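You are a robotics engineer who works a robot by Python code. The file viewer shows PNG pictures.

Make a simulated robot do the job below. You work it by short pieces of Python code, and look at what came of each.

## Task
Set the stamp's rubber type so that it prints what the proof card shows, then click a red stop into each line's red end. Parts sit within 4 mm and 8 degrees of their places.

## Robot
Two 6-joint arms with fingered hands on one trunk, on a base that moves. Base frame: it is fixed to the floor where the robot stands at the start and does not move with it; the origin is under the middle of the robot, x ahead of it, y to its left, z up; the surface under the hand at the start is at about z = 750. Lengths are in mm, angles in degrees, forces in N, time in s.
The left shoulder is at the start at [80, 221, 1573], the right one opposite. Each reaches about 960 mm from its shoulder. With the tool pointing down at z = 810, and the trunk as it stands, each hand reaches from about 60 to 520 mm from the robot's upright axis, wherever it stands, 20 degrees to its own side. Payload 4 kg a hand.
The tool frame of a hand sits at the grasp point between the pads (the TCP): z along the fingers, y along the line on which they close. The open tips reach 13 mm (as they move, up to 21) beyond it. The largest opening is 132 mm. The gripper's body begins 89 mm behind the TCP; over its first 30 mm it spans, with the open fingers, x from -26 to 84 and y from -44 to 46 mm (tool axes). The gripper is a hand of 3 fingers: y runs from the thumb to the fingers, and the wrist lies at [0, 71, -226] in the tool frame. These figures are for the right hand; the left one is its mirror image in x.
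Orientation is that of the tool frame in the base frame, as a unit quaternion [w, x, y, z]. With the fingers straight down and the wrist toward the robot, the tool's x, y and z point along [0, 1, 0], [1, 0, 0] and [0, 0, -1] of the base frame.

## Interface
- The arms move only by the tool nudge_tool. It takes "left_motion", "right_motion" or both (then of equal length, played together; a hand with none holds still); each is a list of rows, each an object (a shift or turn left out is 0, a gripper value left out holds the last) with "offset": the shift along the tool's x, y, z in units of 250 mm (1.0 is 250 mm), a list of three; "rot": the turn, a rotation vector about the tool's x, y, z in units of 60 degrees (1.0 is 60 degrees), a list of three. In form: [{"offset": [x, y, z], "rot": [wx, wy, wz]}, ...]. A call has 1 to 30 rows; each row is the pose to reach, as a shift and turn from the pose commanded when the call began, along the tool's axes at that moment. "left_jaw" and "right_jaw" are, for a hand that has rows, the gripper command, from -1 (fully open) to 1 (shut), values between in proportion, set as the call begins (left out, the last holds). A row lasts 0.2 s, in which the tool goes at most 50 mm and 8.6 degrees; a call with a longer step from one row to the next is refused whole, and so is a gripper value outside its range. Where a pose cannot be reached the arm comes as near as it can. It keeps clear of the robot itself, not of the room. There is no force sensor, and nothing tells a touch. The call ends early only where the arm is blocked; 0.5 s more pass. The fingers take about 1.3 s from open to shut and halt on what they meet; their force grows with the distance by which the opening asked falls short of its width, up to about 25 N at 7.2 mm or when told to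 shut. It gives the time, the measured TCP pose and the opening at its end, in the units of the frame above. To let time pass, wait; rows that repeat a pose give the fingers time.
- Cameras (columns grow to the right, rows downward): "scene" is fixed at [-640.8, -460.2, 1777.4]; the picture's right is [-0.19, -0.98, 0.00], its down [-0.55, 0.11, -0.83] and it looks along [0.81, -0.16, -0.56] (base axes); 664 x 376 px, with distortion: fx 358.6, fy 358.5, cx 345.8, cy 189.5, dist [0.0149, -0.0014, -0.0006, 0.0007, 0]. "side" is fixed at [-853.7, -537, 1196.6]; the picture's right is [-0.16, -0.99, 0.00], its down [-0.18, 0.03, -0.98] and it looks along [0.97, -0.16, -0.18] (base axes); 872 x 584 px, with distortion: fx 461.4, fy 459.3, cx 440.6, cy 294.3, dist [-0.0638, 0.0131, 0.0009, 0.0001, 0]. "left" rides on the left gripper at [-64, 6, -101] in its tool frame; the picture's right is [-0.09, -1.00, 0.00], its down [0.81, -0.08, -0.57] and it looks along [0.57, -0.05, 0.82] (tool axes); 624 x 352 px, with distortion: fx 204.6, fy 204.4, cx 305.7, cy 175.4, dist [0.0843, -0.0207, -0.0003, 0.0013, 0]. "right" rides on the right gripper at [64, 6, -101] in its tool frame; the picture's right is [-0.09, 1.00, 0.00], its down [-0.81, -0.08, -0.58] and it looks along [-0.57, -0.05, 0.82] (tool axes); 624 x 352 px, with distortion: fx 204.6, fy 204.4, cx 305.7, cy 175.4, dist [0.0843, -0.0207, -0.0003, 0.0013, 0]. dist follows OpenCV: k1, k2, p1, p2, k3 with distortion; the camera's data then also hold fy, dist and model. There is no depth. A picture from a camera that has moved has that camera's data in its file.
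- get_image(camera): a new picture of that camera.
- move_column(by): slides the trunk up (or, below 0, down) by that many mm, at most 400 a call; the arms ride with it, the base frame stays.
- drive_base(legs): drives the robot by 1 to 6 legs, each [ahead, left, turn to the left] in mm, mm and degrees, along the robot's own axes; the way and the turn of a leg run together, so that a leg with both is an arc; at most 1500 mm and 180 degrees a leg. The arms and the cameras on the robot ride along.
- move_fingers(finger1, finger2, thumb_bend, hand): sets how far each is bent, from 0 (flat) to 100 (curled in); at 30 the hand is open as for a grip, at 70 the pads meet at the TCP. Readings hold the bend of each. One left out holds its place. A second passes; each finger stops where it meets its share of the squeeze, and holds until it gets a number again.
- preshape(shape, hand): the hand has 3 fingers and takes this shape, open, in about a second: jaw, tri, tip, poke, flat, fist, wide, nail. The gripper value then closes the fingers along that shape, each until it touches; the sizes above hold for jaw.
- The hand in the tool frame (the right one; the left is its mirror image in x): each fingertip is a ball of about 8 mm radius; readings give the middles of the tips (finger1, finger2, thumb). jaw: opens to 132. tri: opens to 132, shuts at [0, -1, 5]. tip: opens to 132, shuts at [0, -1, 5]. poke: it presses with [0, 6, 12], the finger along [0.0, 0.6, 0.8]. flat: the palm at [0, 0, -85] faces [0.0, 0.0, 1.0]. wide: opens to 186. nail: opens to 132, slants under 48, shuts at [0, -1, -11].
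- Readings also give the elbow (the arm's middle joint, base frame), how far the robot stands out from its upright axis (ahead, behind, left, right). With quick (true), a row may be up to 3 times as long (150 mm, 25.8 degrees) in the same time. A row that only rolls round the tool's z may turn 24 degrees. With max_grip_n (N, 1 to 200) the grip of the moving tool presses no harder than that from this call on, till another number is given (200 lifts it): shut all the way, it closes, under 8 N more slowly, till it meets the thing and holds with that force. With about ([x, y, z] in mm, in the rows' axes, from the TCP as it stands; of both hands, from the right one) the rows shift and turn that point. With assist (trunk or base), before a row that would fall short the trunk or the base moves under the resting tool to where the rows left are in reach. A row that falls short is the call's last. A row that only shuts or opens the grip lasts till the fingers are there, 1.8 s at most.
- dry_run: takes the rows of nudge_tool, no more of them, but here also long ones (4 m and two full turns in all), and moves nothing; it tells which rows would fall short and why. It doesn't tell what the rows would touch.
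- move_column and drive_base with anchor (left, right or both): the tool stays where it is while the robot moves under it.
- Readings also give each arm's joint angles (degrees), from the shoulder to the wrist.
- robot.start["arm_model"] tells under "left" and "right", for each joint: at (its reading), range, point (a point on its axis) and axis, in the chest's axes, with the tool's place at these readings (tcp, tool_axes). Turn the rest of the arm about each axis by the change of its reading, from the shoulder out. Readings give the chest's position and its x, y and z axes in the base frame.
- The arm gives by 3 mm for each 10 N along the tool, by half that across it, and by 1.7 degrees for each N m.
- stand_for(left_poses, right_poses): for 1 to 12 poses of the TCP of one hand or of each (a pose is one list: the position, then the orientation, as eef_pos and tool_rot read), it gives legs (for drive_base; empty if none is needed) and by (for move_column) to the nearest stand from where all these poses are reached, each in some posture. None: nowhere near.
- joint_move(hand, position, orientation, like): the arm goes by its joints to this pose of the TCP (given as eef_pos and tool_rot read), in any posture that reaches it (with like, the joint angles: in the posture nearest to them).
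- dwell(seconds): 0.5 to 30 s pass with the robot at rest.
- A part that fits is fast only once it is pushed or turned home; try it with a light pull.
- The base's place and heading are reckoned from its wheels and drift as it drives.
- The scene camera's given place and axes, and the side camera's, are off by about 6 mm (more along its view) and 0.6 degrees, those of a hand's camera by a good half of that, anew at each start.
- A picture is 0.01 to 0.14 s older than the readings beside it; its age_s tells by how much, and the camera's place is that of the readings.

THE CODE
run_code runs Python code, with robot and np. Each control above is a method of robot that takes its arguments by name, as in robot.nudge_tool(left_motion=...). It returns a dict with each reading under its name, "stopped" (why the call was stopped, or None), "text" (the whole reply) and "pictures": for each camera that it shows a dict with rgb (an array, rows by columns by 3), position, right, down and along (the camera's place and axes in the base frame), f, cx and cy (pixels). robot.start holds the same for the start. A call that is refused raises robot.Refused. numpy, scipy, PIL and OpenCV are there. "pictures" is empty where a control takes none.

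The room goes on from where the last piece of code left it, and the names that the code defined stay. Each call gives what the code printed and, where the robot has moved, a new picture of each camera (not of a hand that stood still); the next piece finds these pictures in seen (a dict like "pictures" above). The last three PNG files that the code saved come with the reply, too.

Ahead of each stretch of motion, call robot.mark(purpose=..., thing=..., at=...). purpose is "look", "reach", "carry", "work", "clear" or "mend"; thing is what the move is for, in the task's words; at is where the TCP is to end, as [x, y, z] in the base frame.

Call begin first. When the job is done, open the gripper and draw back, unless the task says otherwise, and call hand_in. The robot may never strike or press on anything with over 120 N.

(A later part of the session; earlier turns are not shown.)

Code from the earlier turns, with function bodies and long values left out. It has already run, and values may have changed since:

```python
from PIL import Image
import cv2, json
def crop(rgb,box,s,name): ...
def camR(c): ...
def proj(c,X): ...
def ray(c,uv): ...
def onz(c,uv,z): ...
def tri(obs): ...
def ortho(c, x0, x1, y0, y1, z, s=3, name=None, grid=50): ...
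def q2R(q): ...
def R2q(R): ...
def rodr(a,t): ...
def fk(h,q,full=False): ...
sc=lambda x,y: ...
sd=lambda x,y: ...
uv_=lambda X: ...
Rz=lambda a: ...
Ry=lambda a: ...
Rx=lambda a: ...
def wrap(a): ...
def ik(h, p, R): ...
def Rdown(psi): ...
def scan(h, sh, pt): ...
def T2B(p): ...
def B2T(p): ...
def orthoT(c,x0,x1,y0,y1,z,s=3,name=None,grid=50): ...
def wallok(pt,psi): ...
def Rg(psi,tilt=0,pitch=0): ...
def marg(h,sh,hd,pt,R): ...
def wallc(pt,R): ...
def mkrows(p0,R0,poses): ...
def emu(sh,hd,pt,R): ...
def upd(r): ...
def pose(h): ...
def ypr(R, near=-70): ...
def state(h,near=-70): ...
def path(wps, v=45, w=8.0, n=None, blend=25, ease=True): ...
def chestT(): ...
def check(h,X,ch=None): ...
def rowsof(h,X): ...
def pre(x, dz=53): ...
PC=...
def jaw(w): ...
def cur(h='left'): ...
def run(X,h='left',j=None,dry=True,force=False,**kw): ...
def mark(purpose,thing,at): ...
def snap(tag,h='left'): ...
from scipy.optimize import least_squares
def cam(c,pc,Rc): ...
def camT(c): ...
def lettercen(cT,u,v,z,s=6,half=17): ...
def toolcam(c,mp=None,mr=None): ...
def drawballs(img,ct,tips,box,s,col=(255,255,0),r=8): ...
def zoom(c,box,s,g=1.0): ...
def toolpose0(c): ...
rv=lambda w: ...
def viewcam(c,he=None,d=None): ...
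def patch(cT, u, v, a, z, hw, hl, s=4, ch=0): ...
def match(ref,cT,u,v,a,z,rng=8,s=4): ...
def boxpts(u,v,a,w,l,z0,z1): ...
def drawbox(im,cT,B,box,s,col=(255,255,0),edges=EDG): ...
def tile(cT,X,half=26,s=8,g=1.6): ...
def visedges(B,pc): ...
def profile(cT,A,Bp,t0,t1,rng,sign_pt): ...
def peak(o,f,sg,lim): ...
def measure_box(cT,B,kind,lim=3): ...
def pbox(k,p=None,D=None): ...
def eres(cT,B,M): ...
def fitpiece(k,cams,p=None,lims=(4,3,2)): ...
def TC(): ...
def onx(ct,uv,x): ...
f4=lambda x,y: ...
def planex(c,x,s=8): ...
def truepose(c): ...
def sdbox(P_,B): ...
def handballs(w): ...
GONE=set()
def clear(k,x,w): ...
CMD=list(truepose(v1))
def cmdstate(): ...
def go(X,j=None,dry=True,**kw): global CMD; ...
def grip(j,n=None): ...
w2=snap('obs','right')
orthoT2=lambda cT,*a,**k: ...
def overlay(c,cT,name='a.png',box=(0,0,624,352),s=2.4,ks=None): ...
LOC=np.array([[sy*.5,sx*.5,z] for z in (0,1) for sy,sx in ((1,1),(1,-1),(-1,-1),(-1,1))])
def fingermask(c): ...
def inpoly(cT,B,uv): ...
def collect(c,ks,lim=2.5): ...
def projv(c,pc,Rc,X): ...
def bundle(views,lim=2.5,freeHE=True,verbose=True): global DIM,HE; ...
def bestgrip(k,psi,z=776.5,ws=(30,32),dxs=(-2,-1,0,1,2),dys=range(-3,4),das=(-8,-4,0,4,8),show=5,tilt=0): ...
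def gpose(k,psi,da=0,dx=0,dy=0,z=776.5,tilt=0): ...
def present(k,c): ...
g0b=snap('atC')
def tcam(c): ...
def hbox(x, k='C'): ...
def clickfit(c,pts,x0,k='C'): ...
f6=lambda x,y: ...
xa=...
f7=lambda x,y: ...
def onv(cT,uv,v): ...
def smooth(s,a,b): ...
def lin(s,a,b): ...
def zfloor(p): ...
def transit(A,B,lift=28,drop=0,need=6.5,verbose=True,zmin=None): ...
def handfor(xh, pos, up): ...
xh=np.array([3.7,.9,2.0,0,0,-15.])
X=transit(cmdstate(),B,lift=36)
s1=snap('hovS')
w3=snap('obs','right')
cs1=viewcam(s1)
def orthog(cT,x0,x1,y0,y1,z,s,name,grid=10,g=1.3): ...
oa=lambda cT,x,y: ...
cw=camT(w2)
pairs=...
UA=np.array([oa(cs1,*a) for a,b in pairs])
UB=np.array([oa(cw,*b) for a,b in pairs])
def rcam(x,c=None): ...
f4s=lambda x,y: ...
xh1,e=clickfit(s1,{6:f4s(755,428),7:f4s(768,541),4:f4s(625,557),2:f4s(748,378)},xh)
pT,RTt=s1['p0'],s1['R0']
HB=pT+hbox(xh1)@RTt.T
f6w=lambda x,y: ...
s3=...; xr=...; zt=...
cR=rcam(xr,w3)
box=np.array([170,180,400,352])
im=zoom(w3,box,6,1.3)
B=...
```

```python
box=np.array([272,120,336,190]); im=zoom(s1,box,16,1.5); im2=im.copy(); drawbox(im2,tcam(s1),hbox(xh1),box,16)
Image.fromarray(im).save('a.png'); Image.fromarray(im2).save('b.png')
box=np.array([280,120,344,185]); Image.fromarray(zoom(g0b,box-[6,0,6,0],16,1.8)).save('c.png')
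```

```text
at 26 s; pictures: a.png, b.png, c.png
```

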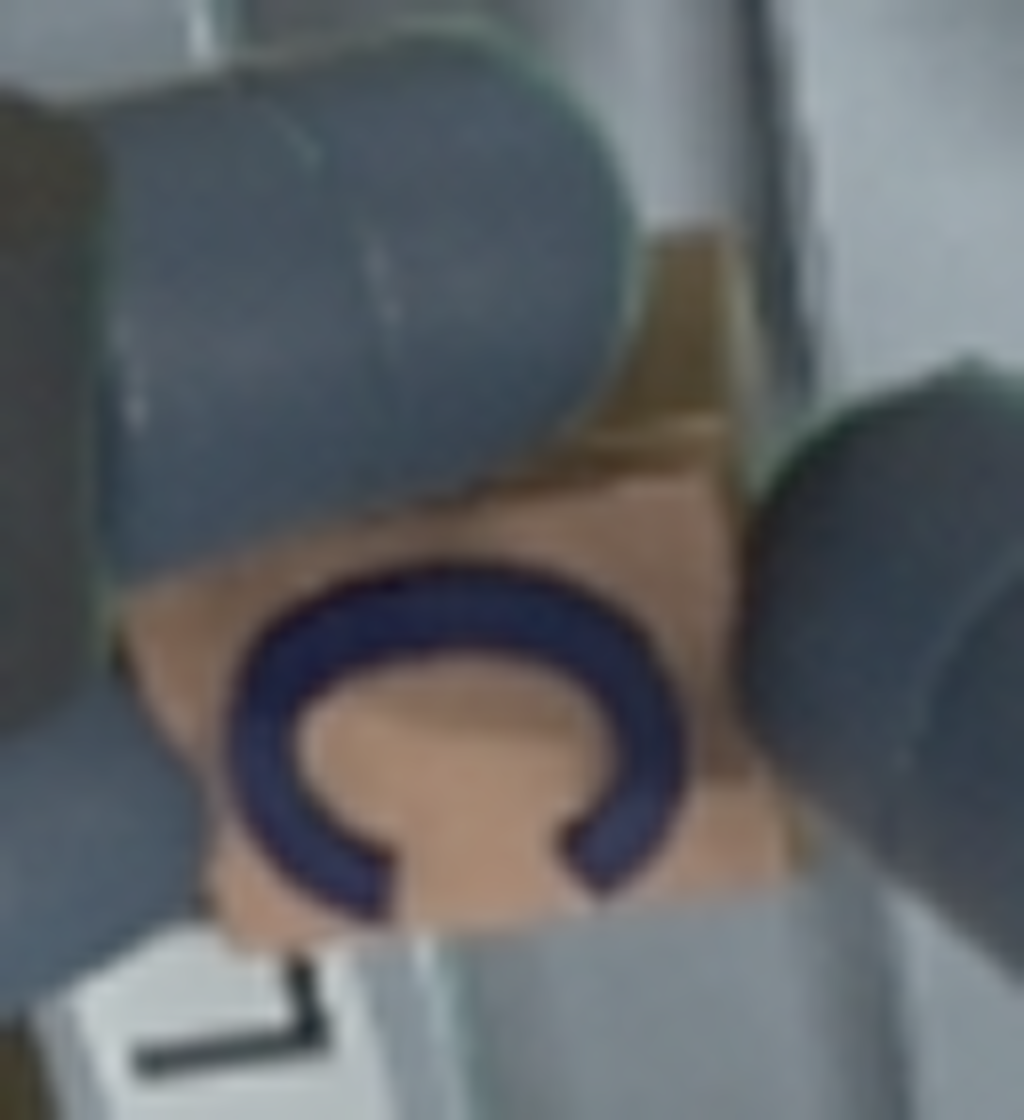

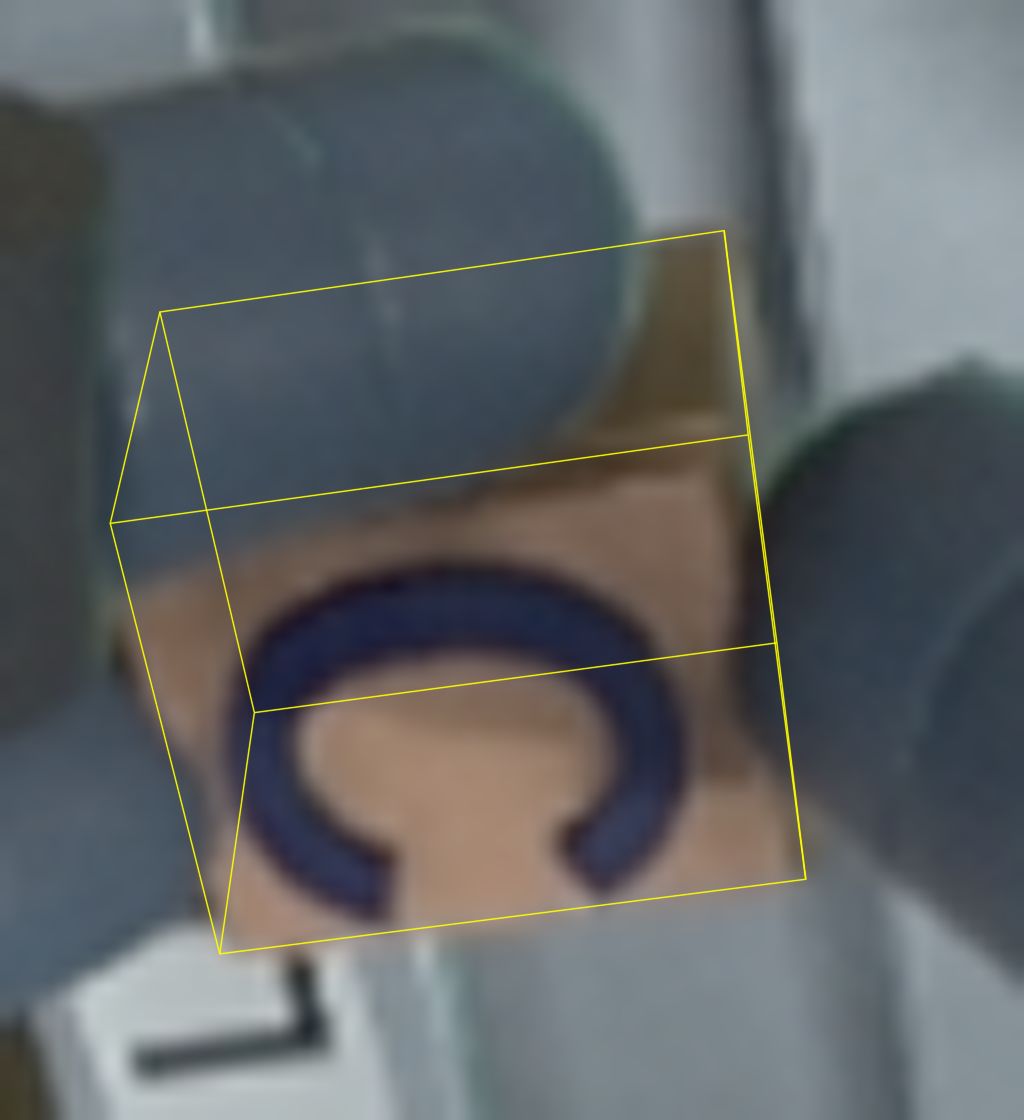

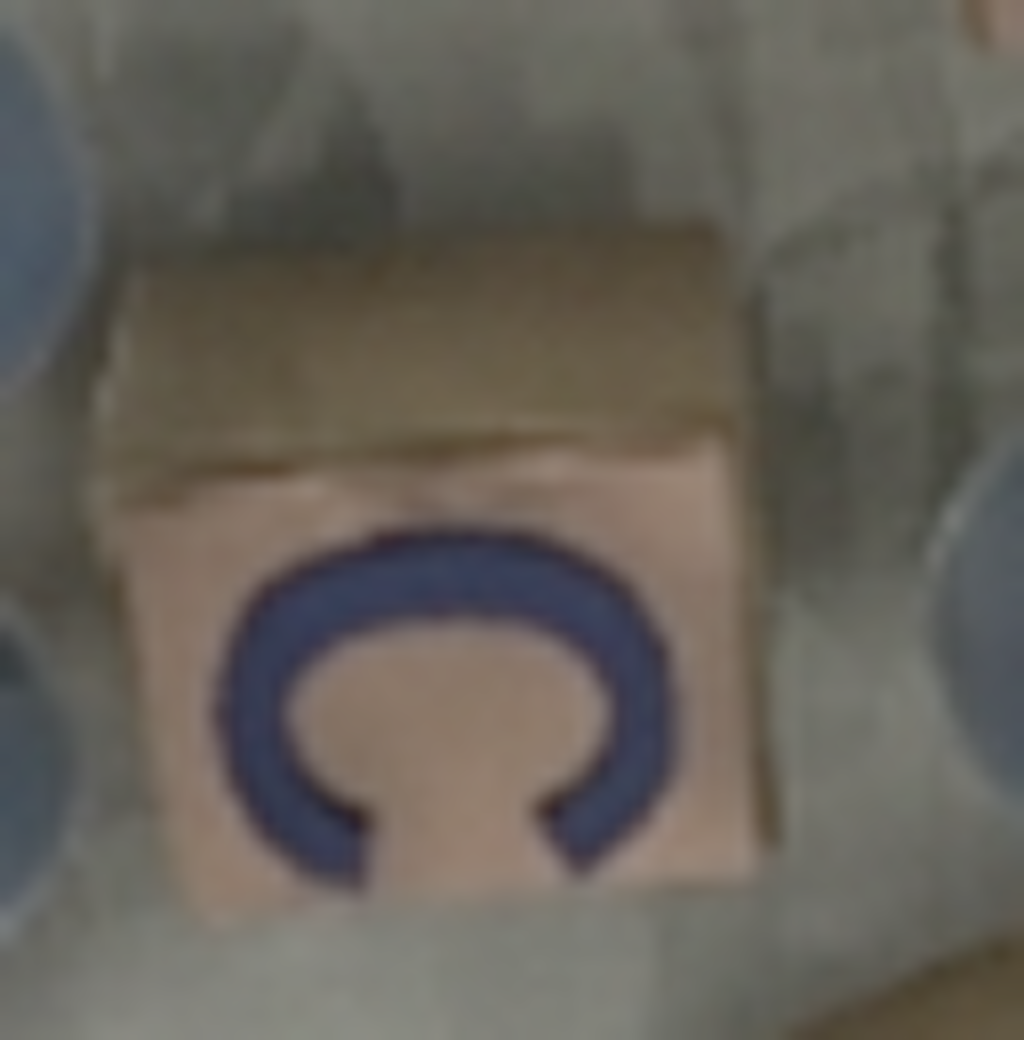

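```python
def model(x,D):
    # 0-3 body bottom, 4-7 body top, 8-11 pad top; x = pad-top centre and rotation, tool frame
    W,L_,H,ins,tp_=D
    sx,sy=LOC[:4,1],LOC[:4,0]
    Pm=np.vstack([np.c_[sx*W,sy*L_,np.full(4,H)],np.c_[sx*W,sy*L_,np.full(4,tp_)],np.c_[sx*(W-2*ins),sy*(L_-2*ins),np.zeros(4)]])
    return Pm@rv(x[3:]).T+x[:3]
fa=lambda x,y:np.array([274+x/16-.5,120+y/16-.5]); fb=lambda x,y:np.array([272+x/16-.5,120+y/16-.5])
A_={1:fa(133,262),2:fa(722,222),5:fa(95,485),6:fa(752,418),7:fa(782,845),9:fa(122,512),10:fa(722,445),11:fa(760,872),8:fa(200,925)}
B_={2:fb(735,226),6:fb(752,420),7:fb(815,858),10:fb(716,470),11:fb(792,880),8:fb(225,955)}
def res(x):
    D=x[12:]; Ma=model(x[:6],D); Mb=model(x[6:12],D)
    return np.r_[np.ravel([proj(tcam(g0b),Ma[i])-uv for i,uv in A_.items()])/.35,np.ravel([proj(tcam(s1),Mb[i])-uv for i,uv in B_.items()])/.35,(x[2]-1.3)/.5,x[3:5]/.2,(x[8]-x[2])/.7,x[9:11]/2,(D[2]-18.9)/.3,(D[4]-1.5)/1]
s4=least_squares(res,np.r_[xa,xh1,20,24,19,1,1.5]); print(s4.x,s4.fun.round(1)); print(np.sqrt(np.diag(np.linalg.inv(s4.jac.T@s4.jac))))
```

```text
[  3.05   1.83   1.3   -0.08  -0.   -11.73   3.85   2.39   0.88   1.17   0.48 -15.31  19.2   23.43  18.89   0.75   1.86] [ 1.1  2.   0.2 -1.7 -0.1 -1.7 -1.  -1.3 -0.2  1.6 -1.5  0.9  1.4  2.1  0.6 -0.8 -0.5 -1.2 -0.5 -0.2 -1.7  0.3 -0.6  1.1  1.7 -0.4 -0.1 -0.2  1.1 -0.7  0.  -0.4 -0.  -0.6  0.6  0.2 -0.   0.4]
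[0.32 0.08 0.49 0.19 0.19 0.32 0.46 0.12 0.73 0.75 0.81 0.52 0.2  0.19 0.25 0.09 0.23]
at 26 s; pictures: none, as the robot has not moved
```

```python
MD=np.array([19.4,23.5,18.9,.8,1.8]); xh=s4.x[6:12].copy()
def tocmd(x,c):
    p,R=truepose(c); pt=CMD[0]+(x[:3]-p); Rt=Rg(*x[3:6])@R.T@CMD[1]; return np.r_[pt,ypr(Rt,x[3])]
xh_=xh.copy(); xh_[3:5]*=.5
T=handfor(xh_,(699.7,-281,814.5),0.65); Tc=tocmd(T,s1); print(T,Tc)
go(path([cmdstate(),np.r_[Tc,10]]))
s2=snap('lowS'); w4=snap('obs','right'); cs2=viewcam(s2); print(s2['p0'],ypr(s2['R0'],0))
orthog(cs2,640,750,-310,-140,791.3,8,'a.png',grid=10)
box=np.array([272,110,336,180]); Image.fromarray(zoom(s2,box,16,1.5)).save('b.png')
Image.fromarray(zoom(w4,np.array([255,195,345,285]),12,1.3)).save('c.png')
```

```text
[ 696.4  -284.12  815.36  -14.67   -0.16   -0.61] [ 695.08 -283.42  814.65  -14.86   -0.3    -0.52]
t 27.5 rows 4 margin 18 read-cmd [-0.  -0.5  0.5  0.2  0.4  0.1] open 12.4 chest 1537.3
[ 696.37 -283.59  816.07] [-14.7    0.04  -0.56]
at 27 s; pictures: scene, left, side, a.png, b.png, c.png
```

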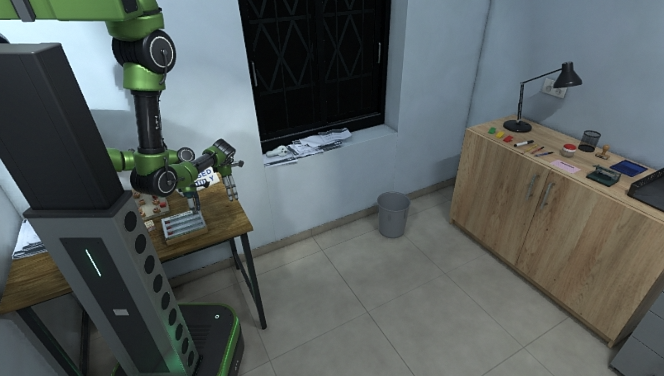

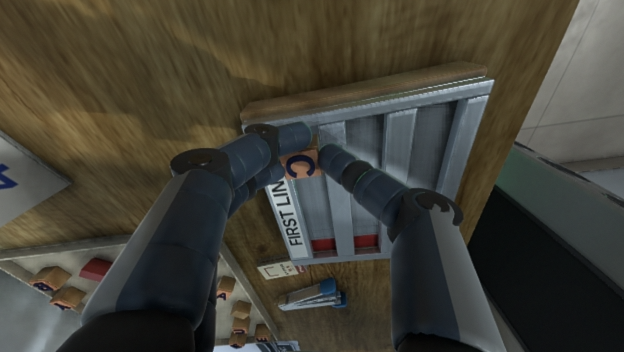

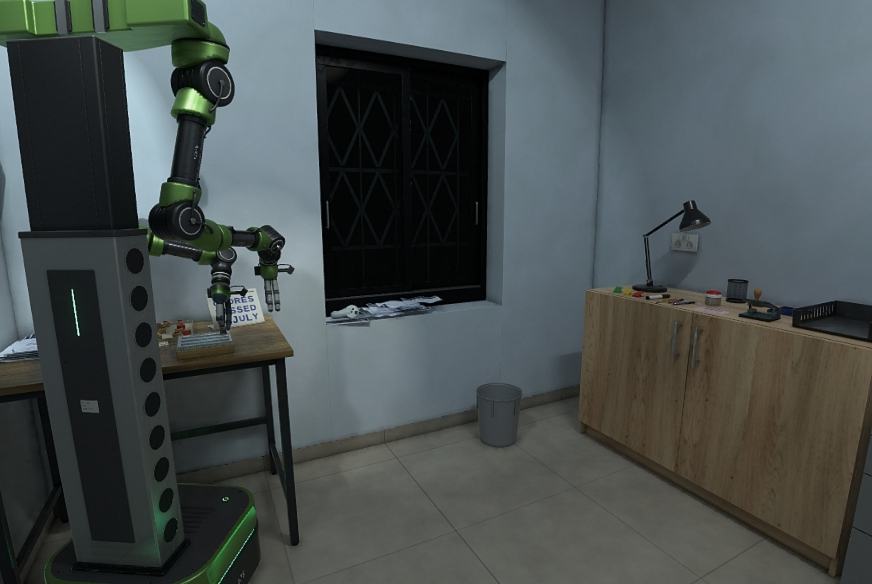

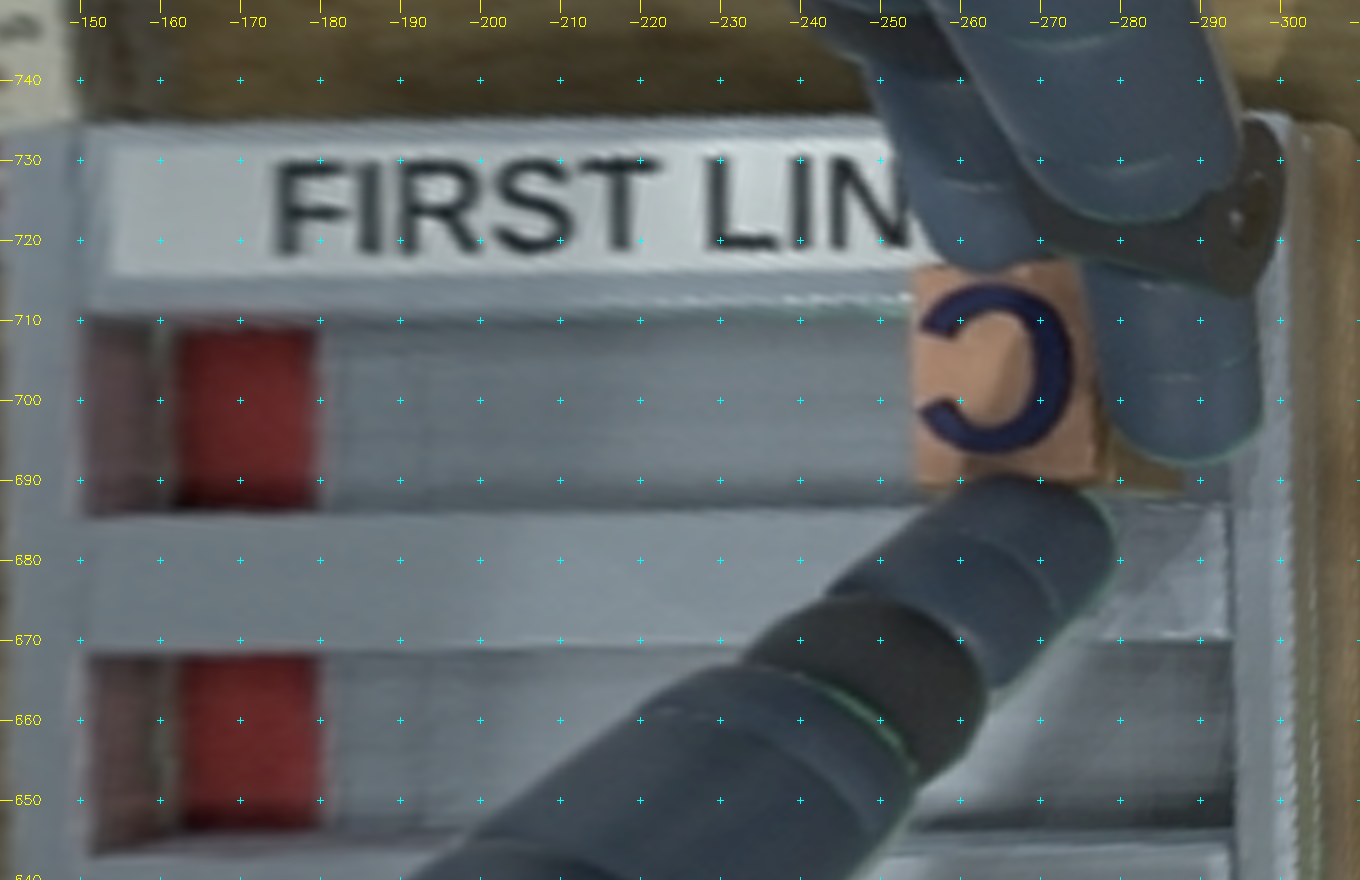

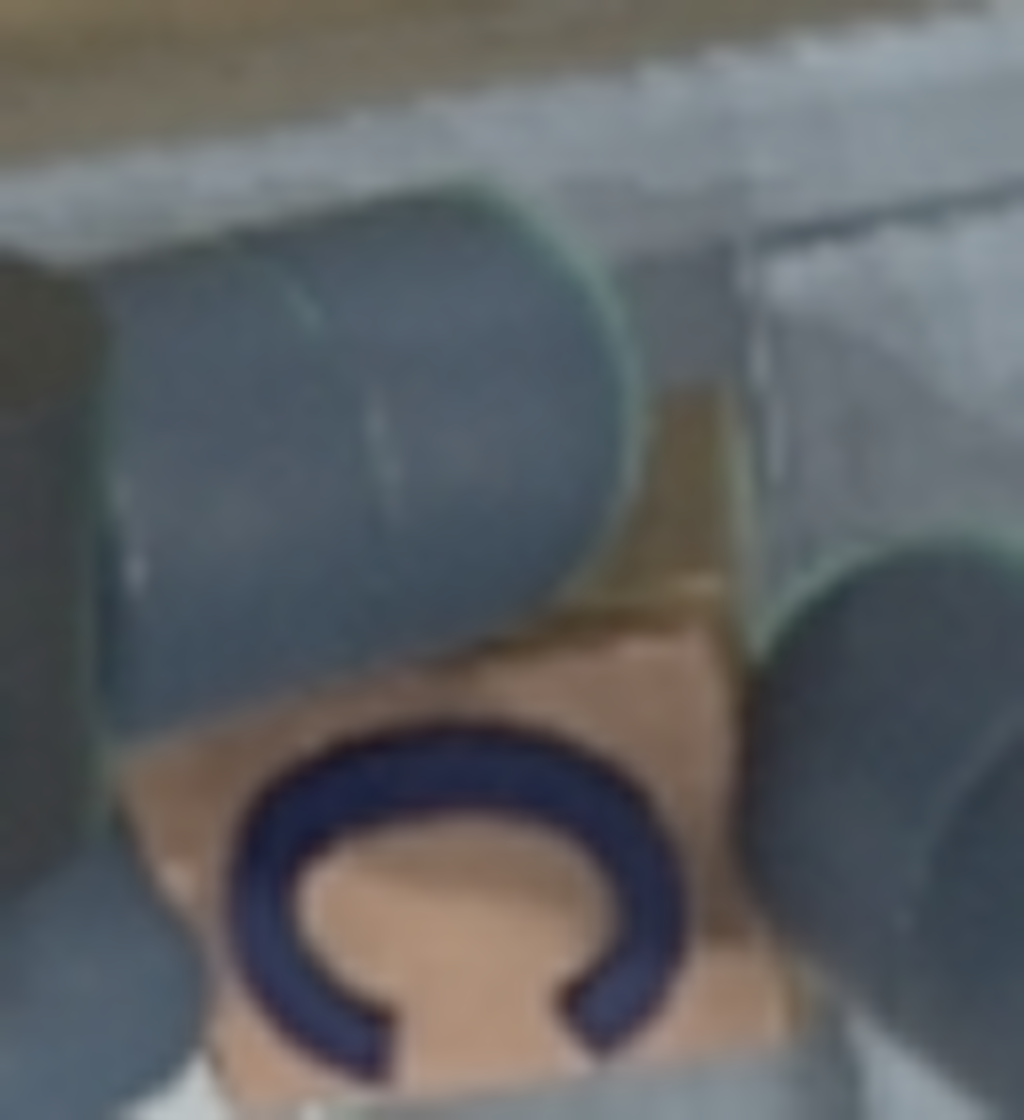

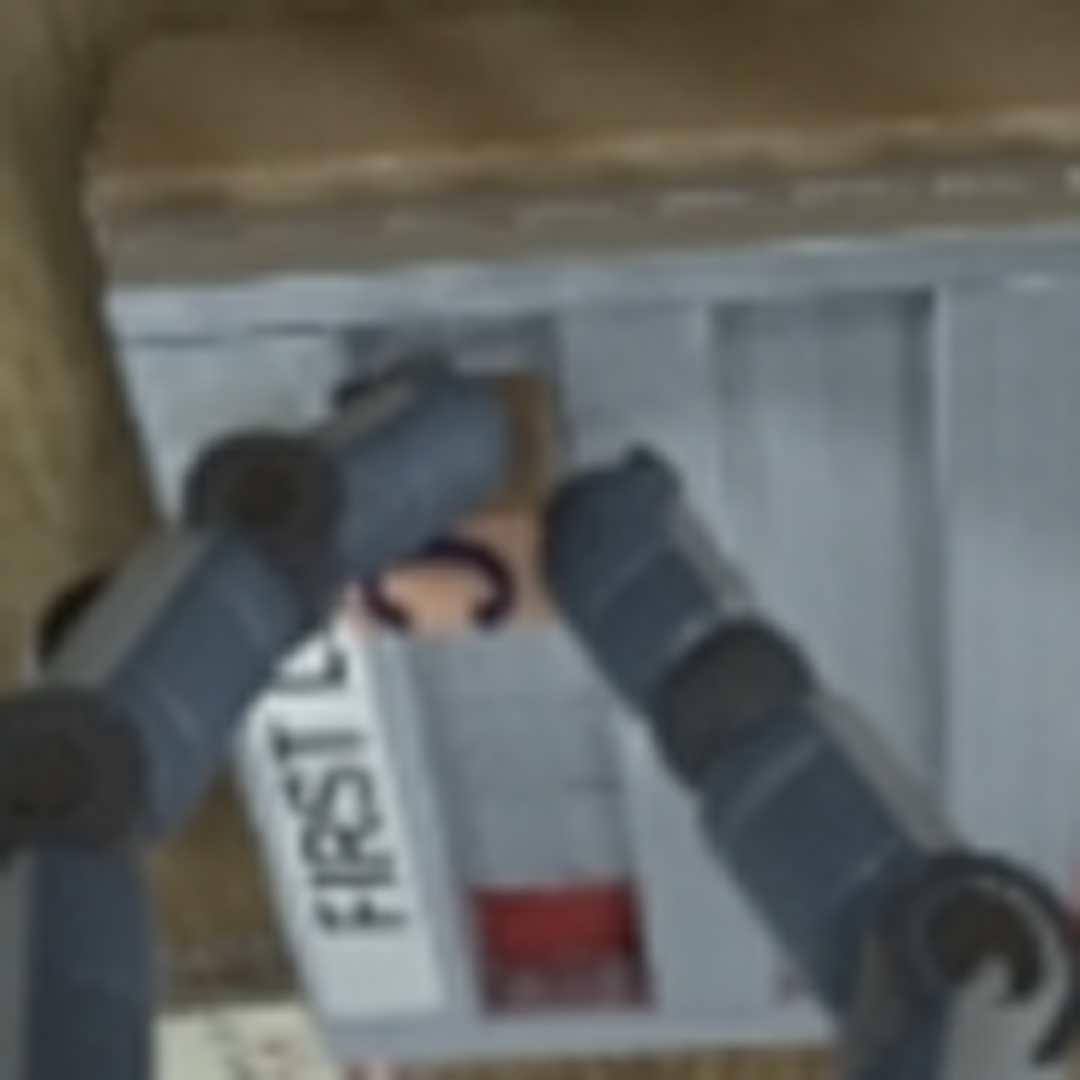

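```python
SP={'u':657.8,'v':-223.3,'yaw':.6,'z':791.3,'pitch':41.5,'cw':24.6,'cl':142.,'aF':77.3,'aN':-66.,'bR':-79.7,'bL':80.5}
def S2T(a,b,z=0,S=None):
    S=S or SP; t=np.radians(S['yaw']); a=np.asarray(a,float); b=np.asarray(b,float)
    return np.stack([S['u']+a*np.cos(t)-b*np.sin(t),S['v']+a*np.sin(t)+b*np.cos(t),S['z']+z+0*a+0*b],-1)
def T2S(p): return Rz(-SP['yaw'])@(np.asarray(p,float)-[SP['u'],SP['v'],SP['z']])
def sedges(S):
    E=[] # (a0,b0,a1,b1, direction to the dark side, kind)
    h=S['cl']/2;w=S['cw']/2
    for i in (1,0,-1):
        a=i*S['pitch']
        E+=[(a+w,-h,a+w,h,-1,0,'c'),(a-w,-h,a-w,h,1,0,'c'),(a-w,-h,a+w,-h,0,1,'e'),(a-w,h,a+w,h,0,-1,'e')]
    E+=[(S['aF'],S['bR'],S['aF'],S['bL'],1,0,'o'),(S['aN'],S['bR'],S['aN'],S['bL'],-1,0,'o'),(S['aN'],S['bR'],S['aF'],S['bR'],0,-1,'o'),(S['aN'],S['bL'],S['aF'],S['bL'],0,1,'o')]
    return E
def geomask(c,held=None):
    ct=tcam(c); m=np.zeros((352,624),np.uint8); T=np.array(c['tips'])
    balls=[]
    for t,x in zip(T,(-12,12,0)):
        w=2*(abs(t[1])-8.3); H=handballs(w); H=H[np.abs(H[:,0]-x)<1]; balls.append(H)
        balls.append(np.linspace(H[-1]+[0,0,0,2],[x,30 if x else -35,-88,15],10))
    for b in np.vstack(balls):
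        d=b[:3]-ct['position']; d/=np.linalg.norm(d); a=np.cross(d,[0,0,1.]); a/=np.linalg.norm(a); e=np.cross(d,a); th=np.linspace(0,6.28,16)
        uv=proj(ct,b[:3]+(b[3]+3.5)*(np.outer(np.cos(th),a)+np.outer(np.sin(th),e))); uv=uv[uv[:,0]>-5000]
        if len(uv)>2: cv2.fillConvexPoly(m,cv2.convexHull(np.int32(uv)),1)
    if held is not None: cv2.fillConvexPoly(m,cv2.convexHull(np.int32(proj(ct,held))),1)
    return m
PLACED={}
def smeasure(c,lim=2.5,cT=None,m0=None):
    cT=cT or viewcam(c); m=(geomask(c,c.get('held')) if m0 is None else m0).copy()
    for B in c.get('placed',[]): cv2.fillConvexPoly(m,cv2.convexHull(np.int32(proj(cT,B))),1)
    m=cv2.dilate(m,np.ones((9,9),np.uint8)); out=[]
    for ei,(a0,b0,a1,b1,da,db,kd) in enumerate(sedges(SP)):
        A=S2T(a0,b0);B=S2T(a1,b1); n_=1 if kd=='e' else 10
        for i in range(n_):
            t0,t1=((.2,.8) if kd=='e' else (.03+.094*i,.03+.094*(i+1))); t=(t0+t1)/2
            uv=proj(cT,A+(B-A)*np.linspace(t0,t1,5)[:,None])
            if uv.min()<6 or uv[:,0].max()>617 or uv[:,1].max()>345 or m[np.int32(uv[:,1]),np.int32(uv[:,0])].any(): continue
            q=profile(cT,A,B,t0,t1,lim+2.5,proj(cT,S2T(a0+(a1-a0)*t-3*da,b0+(b1-b0)*t-3*db)))
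            if q is None: continue
            o,pr,n,t,Ln=q; x,g=peak(o,np.log(pr[:,2]+8),-1,lim)
            if x is None or g<.025: continue
            out.append((ei,t,*n,*(proj(cT,A+(B-A)*t)+x*n),min(1,g/.06)))
    return np.array(out)
def spts(M,S):
    E=np.array([e[:4] for e in sedges(S)])[M[:,0].astype(int)]; t=M[:,1]; return S2T(E[:,0]+(E[:,2]-E[:,0])*t,E[:,1]+(E[:,3]-E[:,1])*t,0,S)
def sres(cT,M,S):
    e=((proj(cT,spts(M,S))-M[:,4:6])*M[:,2:4]).sum(1)*M[:,6]/.5; return np.sign(e)*np.sqrt(4*np.log1p(e*e/4))
def sbundle(views,lim=2.5,free=True,verbose=True,zprior=(791.3,2.)):
    global SP
    Ms=[smeasure(c,lim) for c in views]; ks=list(SP); nk=len(ks)
    x0=np.r_[[SP[k] for k in ks],np.ravel([c.get('d',np.zeros(6)) for c in views])]
    def res(x):
        S=dict(zip(ks,x[:nk])); d=x[nk:].reshape(-1,6)
        return np.concatenate([sres(viewcam(c,None,d[i]),M,S) for i,(c,M) in enumerate(zip(views,Ms))]+[(d/[.55,.55,.55,.1,.1,.1]).ravel(),(x[:nk]-x0[:nk])*(.2 if free else 1000),[(S['z']-zprior[0])/zprior[1]]])
    s_=least_squares(res,x0); SP=dict(zip(ks,map(float,s_.x[:nk])))
    for i,c in enumerate(views): c['d']=s_.x[nk+6*i:nk+6*i+6].copy()
    if verbose: print({k:round(v,2) for k,v in SP.items()} if free else '',[len(M) for M in Ms],'rms',round(np.sqrt(np.mean(s_.fun**2))*.5,2),'sd z',np.sqrt(np.linalg.inv(s_.jac.T@s_.jac)[3,3]).round(2),views[-1]['d'])
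    return Ms
def drawstamp(im,cT,box,s,M=None):
    for a0,b0,a1,b1,*_ in sedges(SP):
        uv=(proj(cT,np.linspace(S2T(a0,b0),S2T(a1,b1),12))+.5-np.array(box[:2]))*s; cv2.polylines(im,[np.int32(uv*8)],False,(0,255,255),1,cv2.LINE_AA,3)
    if M is not None:
        for m in M: cv2.circle(im,tuple(np.int32((m[4:6]+.5-box[:2])*s)),2,(255,0,0),-1)
s1['held']=s2['held']=model(xh,MD)
sbundle([s1,s2],3.5); Ms=sbundle([s1,s2],2)
box=np.array([225,55,505,275]); im=zoom(s2,box,5,1.4); drawstamp(im,viewcam(s2),box,5,Ms[1]); Image.fromarray(im).save('a.png')
def heldS(c,x,D=None):
    p,R=truepose(c); return np.array([T2S(p+R@q) for q in model(x,MD if D is None else D)])
print(heldS(s2,xh)[:4], SP['pitch']-SP['cw']/2,SP['pitch']+SP['cw']/2,-SP['cl']/2)
```

```text
{'u': 657.91, 'v': -223.98, 'yaw': 0.7, 'z': 791.86, 'pitch': 40.72, 'cw': 23.33, 'cl': 141.96, 'aF': 77.37, 'aN': -67.0, 'bR': -78.4, 'bL': 81.76} [48, 48] rms 0.41 sd z 1.49 [ 0.26 -0.14 -0.41 -0.03  0.03 -0.03]
{'u': 658.19, 'v': -224.12, 'yaw': 0.76, 'z': 791.98, 'pitch': 40.41, 'cw': 23.54, 'cl': 141.77, 'aF': 77.06, 'aN': -67.24, 'bR': -78.29, 'bL': 81.66} [51, 48] rms 0.38 sd z 1.49 [ 0.2  -0.16 -0.43 -0.03  0.02 -0.05]
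[[ 52.53 -47.24   3.86]
 [ 52.46 -66.64   3.7 ]
 [ 28.96 -66.56   3.93]
 [ 29.03 -47.16   4.1 ]] 28.64095465355509 52.17828470559474 -70.88310920897523
at 27 s; pictures: a.png
```

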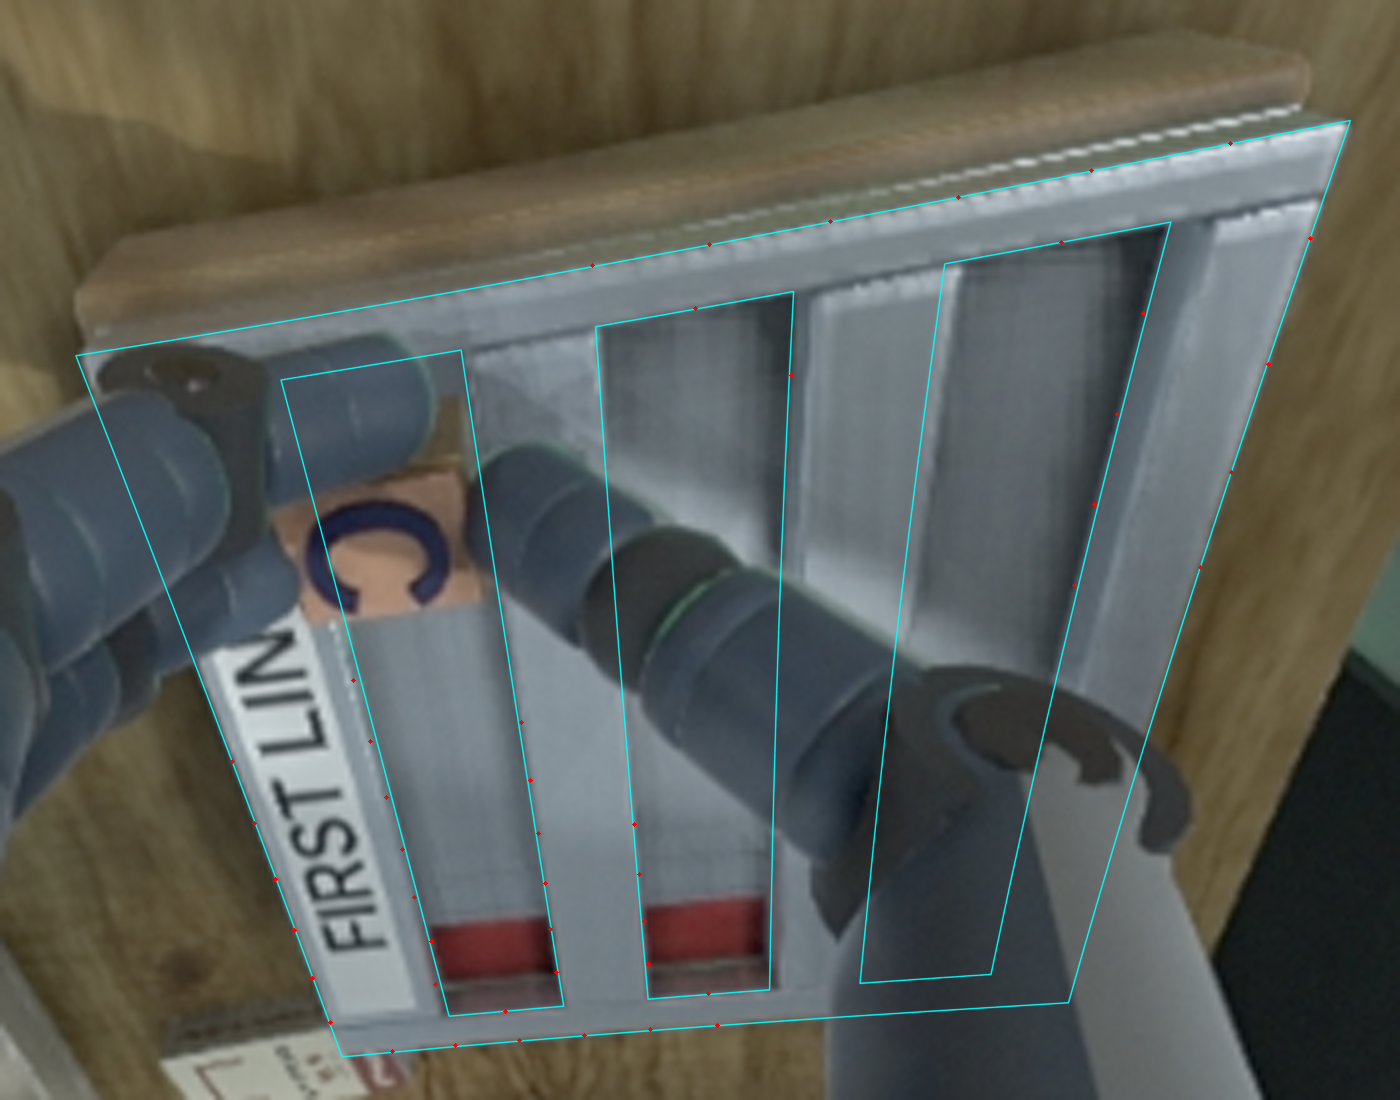

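```python
SP={'u':657.8,'v':-223.6,'yaw':.65,'z':791.5,'pitch':41.6,'cw':24.6,'cl':142.,'aF':77.3,'aN':-66.7,'bR':-78.8,'bL':81.5,'dep':7.}
def smeasure(c,lim=2.5,cT=None,m0=None):
    cT=cT or viewcam(c); m=(geomask(c,c.get('held')) if m0 is None else m0).copy(); cs=T2S(cT['position'])
    for B in c.get('placed',[]): cv2.fillConvexPoly(m,cv2.convexHull(np.int32(proj(cT,B))),1)
    m=cv2.dilate(m,np.ones((7,7),np.uint8)); out=[]
    for ei,(a0,b0,a1,b1,da,db,kd) in enumerate(sedges(SP)):
        low=1. if (kd=='c' and (cs[0]-a0)*da>0) else 0.
        if low and (cs[0]-a0)*da<45: wgt=.35
        else: wgt=.7 if low else 1.
        z=-SP['dep']*low; A=S2T(a0,b0,z);B=S2T(a1,b1,z); n_=1 if kd=='e' else 10
        for i in range(n_):
            t0,t1=((.2,.8) if kd=='e' else (.03+.094*i,.03+.094*(i+1))); t=(t0+t1)/2
            if kd=='c' and i>=8: continue
            uv=proj(cT,A+(B-A)*np.linspace(t0,t1,5)[:,None])
            if uv.min()<6 or uv[:,0].max()>617 or uv[:,1].max()>345 or m[np.int32(uv[:,1]),np.int32(uv[:,0])].any(): continue
            q=profile(cT,A,B,t0,t1,lim+2.5,proj(cT,S2T(a0+(a1-a0)*t-3*da,b0+(b1-b0)*t-3*db,z)))
            if q is None: continue
            o,pr,n,t,Ln=q; x,g=peak(o,pr[:,2]/pr[:,2].mean(),-1,lim)
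            if x is None or g<.02: continue
            out.append((ei,t,*n,*(proj(cT,A+(B-A)*t)+x*n),min(1,g/.05)*wgt,low))
    return np.array(out)
def spts(M,S):
    E=np.array([e[:4] for e in sedges(S)])[M[:,0].astype(int)]; t=M[:,1]; return S2T(E[:,0]+(E[:,2]-E[:,0])*t,E[:,1]+(E[:,3]-E[:,1])*t,-S['dep']*M[:,7],S)
for c in (s1,s2): c['d']=np.zeros(6)
sbundle([s1,s2],3); Ms=sbundle([s1,s2],2)
box=np.array([225,55,505,275]); im=zoom(s2,box,5,1.4); drawstamp(im,viewcam(s2),box,5,Ms[1]); Image.fromarray(im).save('a.png')
print(heldS(s2,xh)[:4], SP['pitch']-SP['cw']/2,SP['pitch']+SP['cw']/2,-SP['cl']/2)
```

```text
{'u': 657.11, 'v': -224.1, 'yaw': 0.77, 'z': 792.06, 'pitch': 41.98, 'cw': 25.48, 'cl': 142.07, 'aF': 77.87, 'aN': -65.84, 'bR': -78.24, 'bL': 81.15, 'dep': 6.51} [48, 40] rms 0.13 sd z 1.49 [ 0.3  -0.09 -0.52 -0.01 -0.01 -0.01]
{'u': 657.1, 'v': -224.22, 'yaw': 0.74, 'z': 792.17, 'pitch': 41.91, 'cw': 25.5, 'cl': 141.94, 'aF': 77.81, 'aN': -65.73, 'bR': -78.16, 'bL': 81.1, 'dep': 6.64} [47, 46] rms 0.14 sd z 1.49 [ 0.27 -0.09 -0.52 -0.01 -0.01 -0.02]
[[ 53.71 -47.05   3.6 ]
 [ 53.66 -66.45   3.43]
 [ 30.16 -66.39   3.64]
 [ 30.21 -46.99   3.82]] 29.161910240287142 54.66112000520191 -70.97189440905768
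at 27 s; pictures: a.png
```

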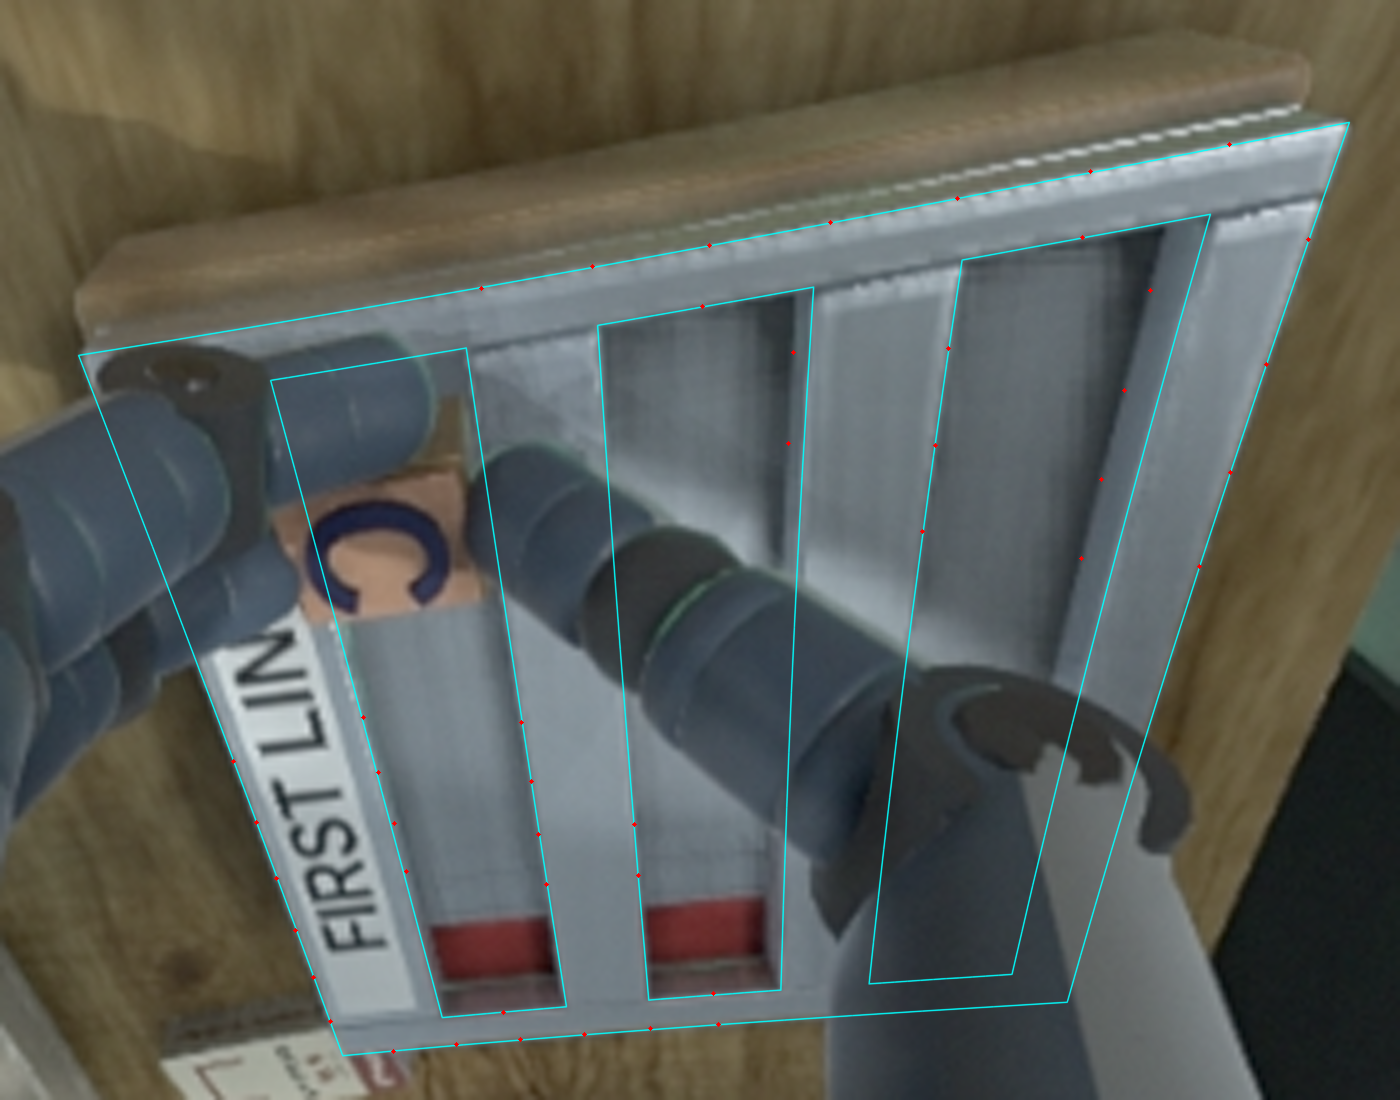

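```python
def dS(da,db,dz): return np.r_[Rz(SP['yaw'])@[da,db,dz],0,0,0]
s0=cmdstate()
go(np.array([s0+dS(0,0,-2),s0+dS(0,0,-5),s0+dS(0,-.5,-7.5),s0+dS(0,-2.3,-8.3),s0+dS(0,-3.9,-8.4)]))
s3v=snap('inS'); s3v['held']=model(xh,MD); w5=snap('obs','right')
sbundle([s3v],2.5,free=False); print(heldS(s3v,xh)[:4])
box=np.array([272,110,336,180]); im=zoom(s3v,box,14,1.5); drawstamp(im,viewcam(s3v),box,14); drawbox(im,tcam(s3v),model(xh,MD)[:8],box,14); Image.fromarray(im).save('b.png')
Image.fromarray(zoom(w5,np.array([255,195,345,285]),12,1.3)).save('c.png')
```

```text
t 29.3 rows 5 margin 22 read-cmd [ 1.5 -1.   0.9  0.2  0.4  0.1] open 12.4 chest 1537.3
 [44] rms 0.17 sd z 0.0 [ 0.14  0.55 -0.29 -0.01 -0.01 -0.01]
[[ 53.79 -50.77  -4.53]
 [ 53.73 -70.17  -4.71]
 [ 30.23 -70.11  -4.45]
 [ 30.29 -50.71  -4.27]]
at 29 s; pictures: scene, left, side, b.png, c.png
```

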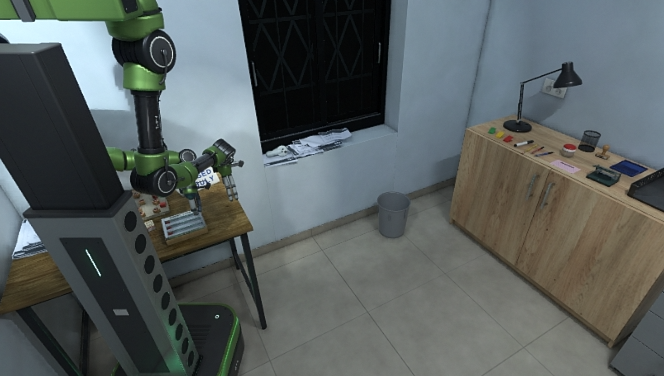

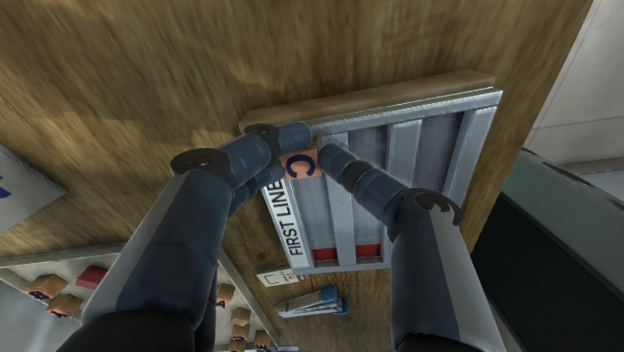

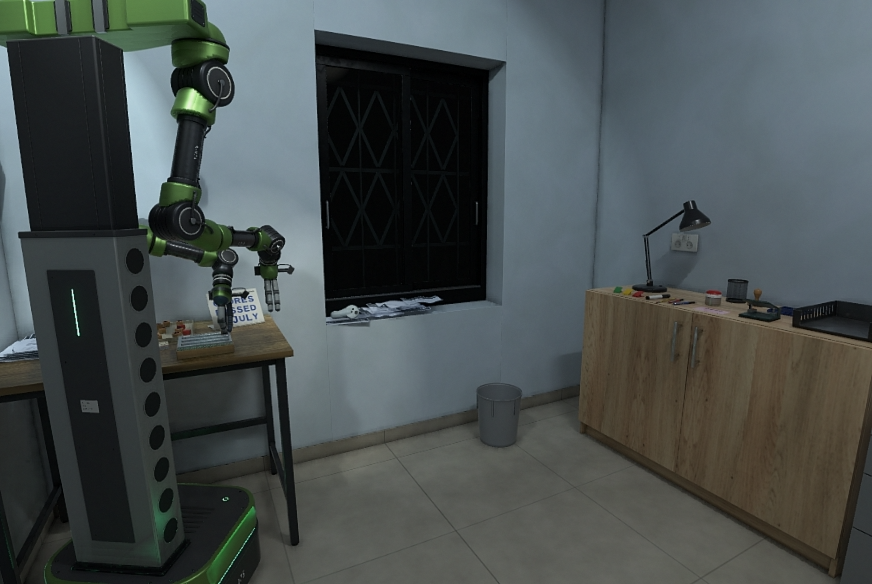

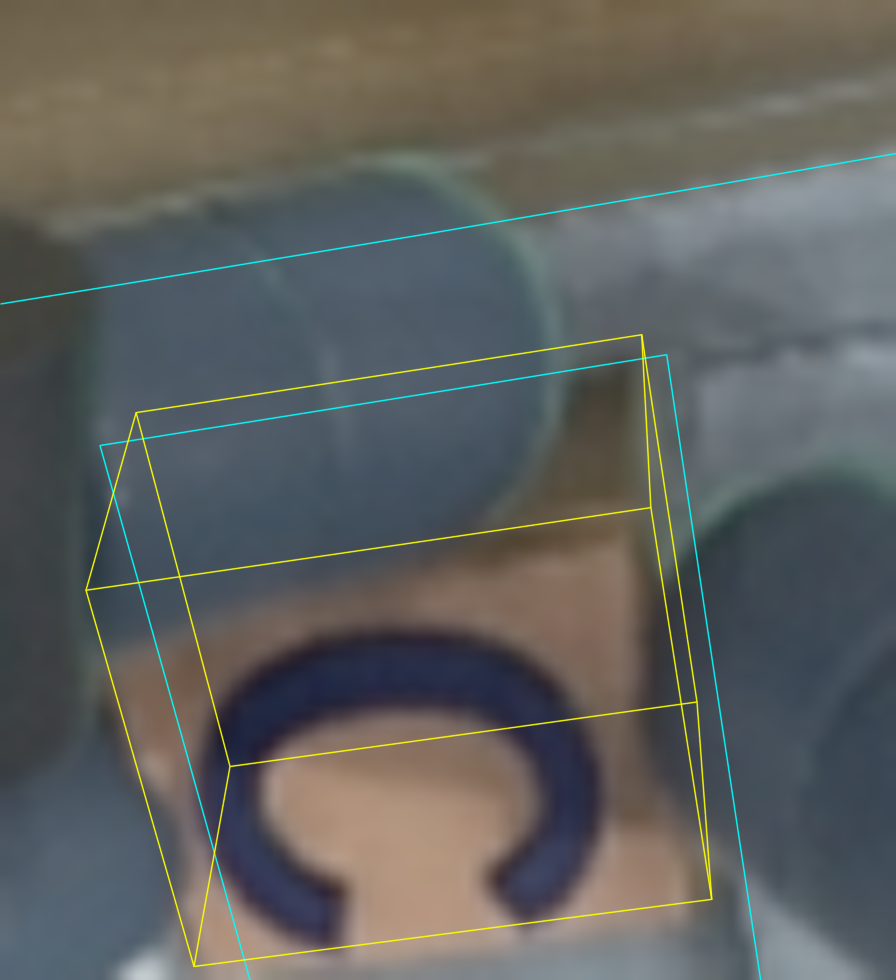

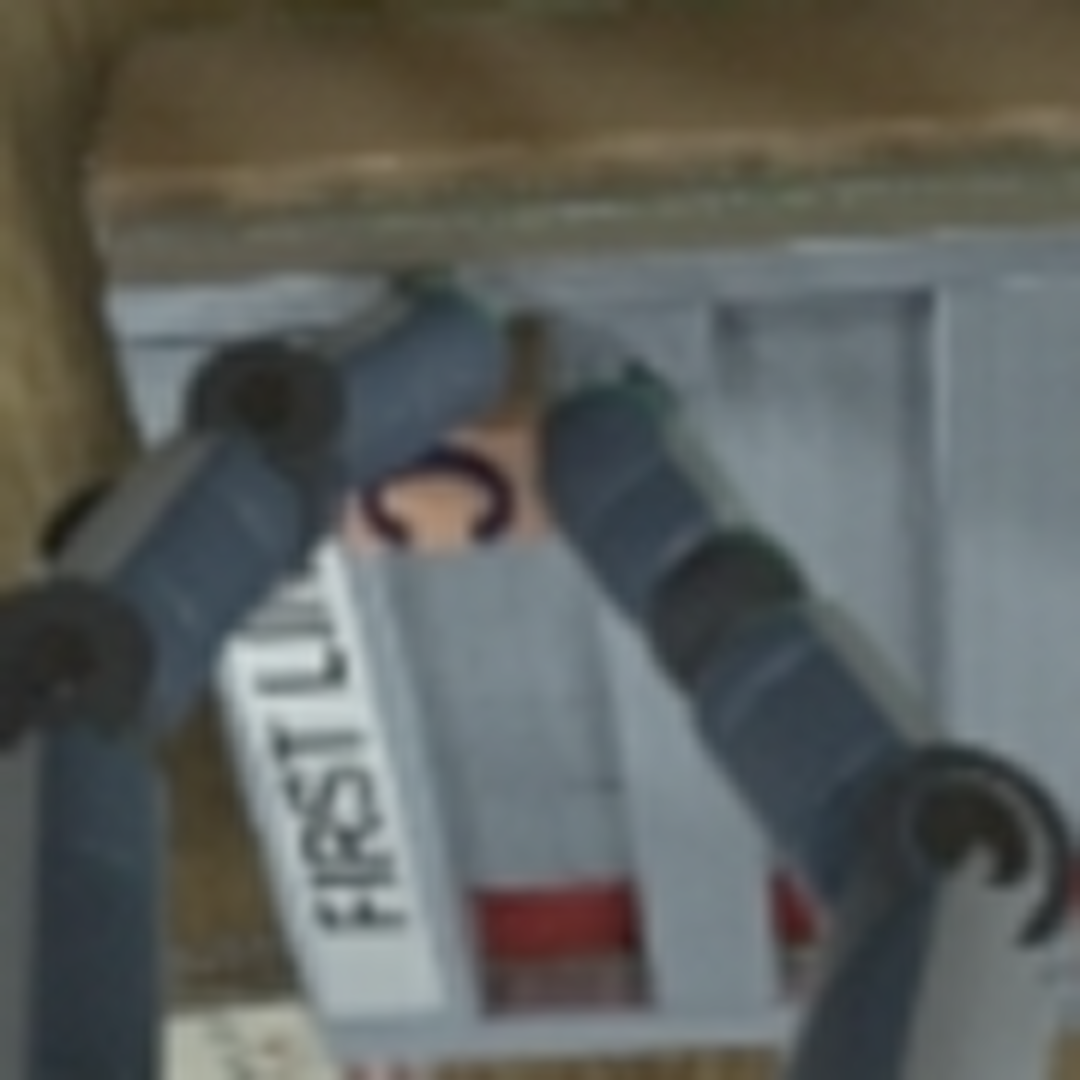

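```python
def obsview(name='c.png',tag='obs'):
    w=snap(tag,'right'); im=zoom(w,np.array([252,190,388,292]),8,1.25)[::-1,::-1]; 
    if name: Image.fromarray(np.ascontiguousarray(im)).save(name)
    return w
mark('clear','type C',cmdstate()+[0,0,25,0,0,0])
grip(jaw(33)); s4v=snap('relS')
box=np.array([255,100,365,195]); Image.fromarray(zoom(s4v,box,9,1.5)).save('b.png'); obsview();
```

```text
t 30.5 open 33.9 [[-11.6, 24.3, 4.9], [11.7, 26.2, 5.2], [-0.1, -25.2, 4.3]] [61.0, 59.0, 60.0]
at 31 s; pictures: scene, left, side, b.png, c.png
```

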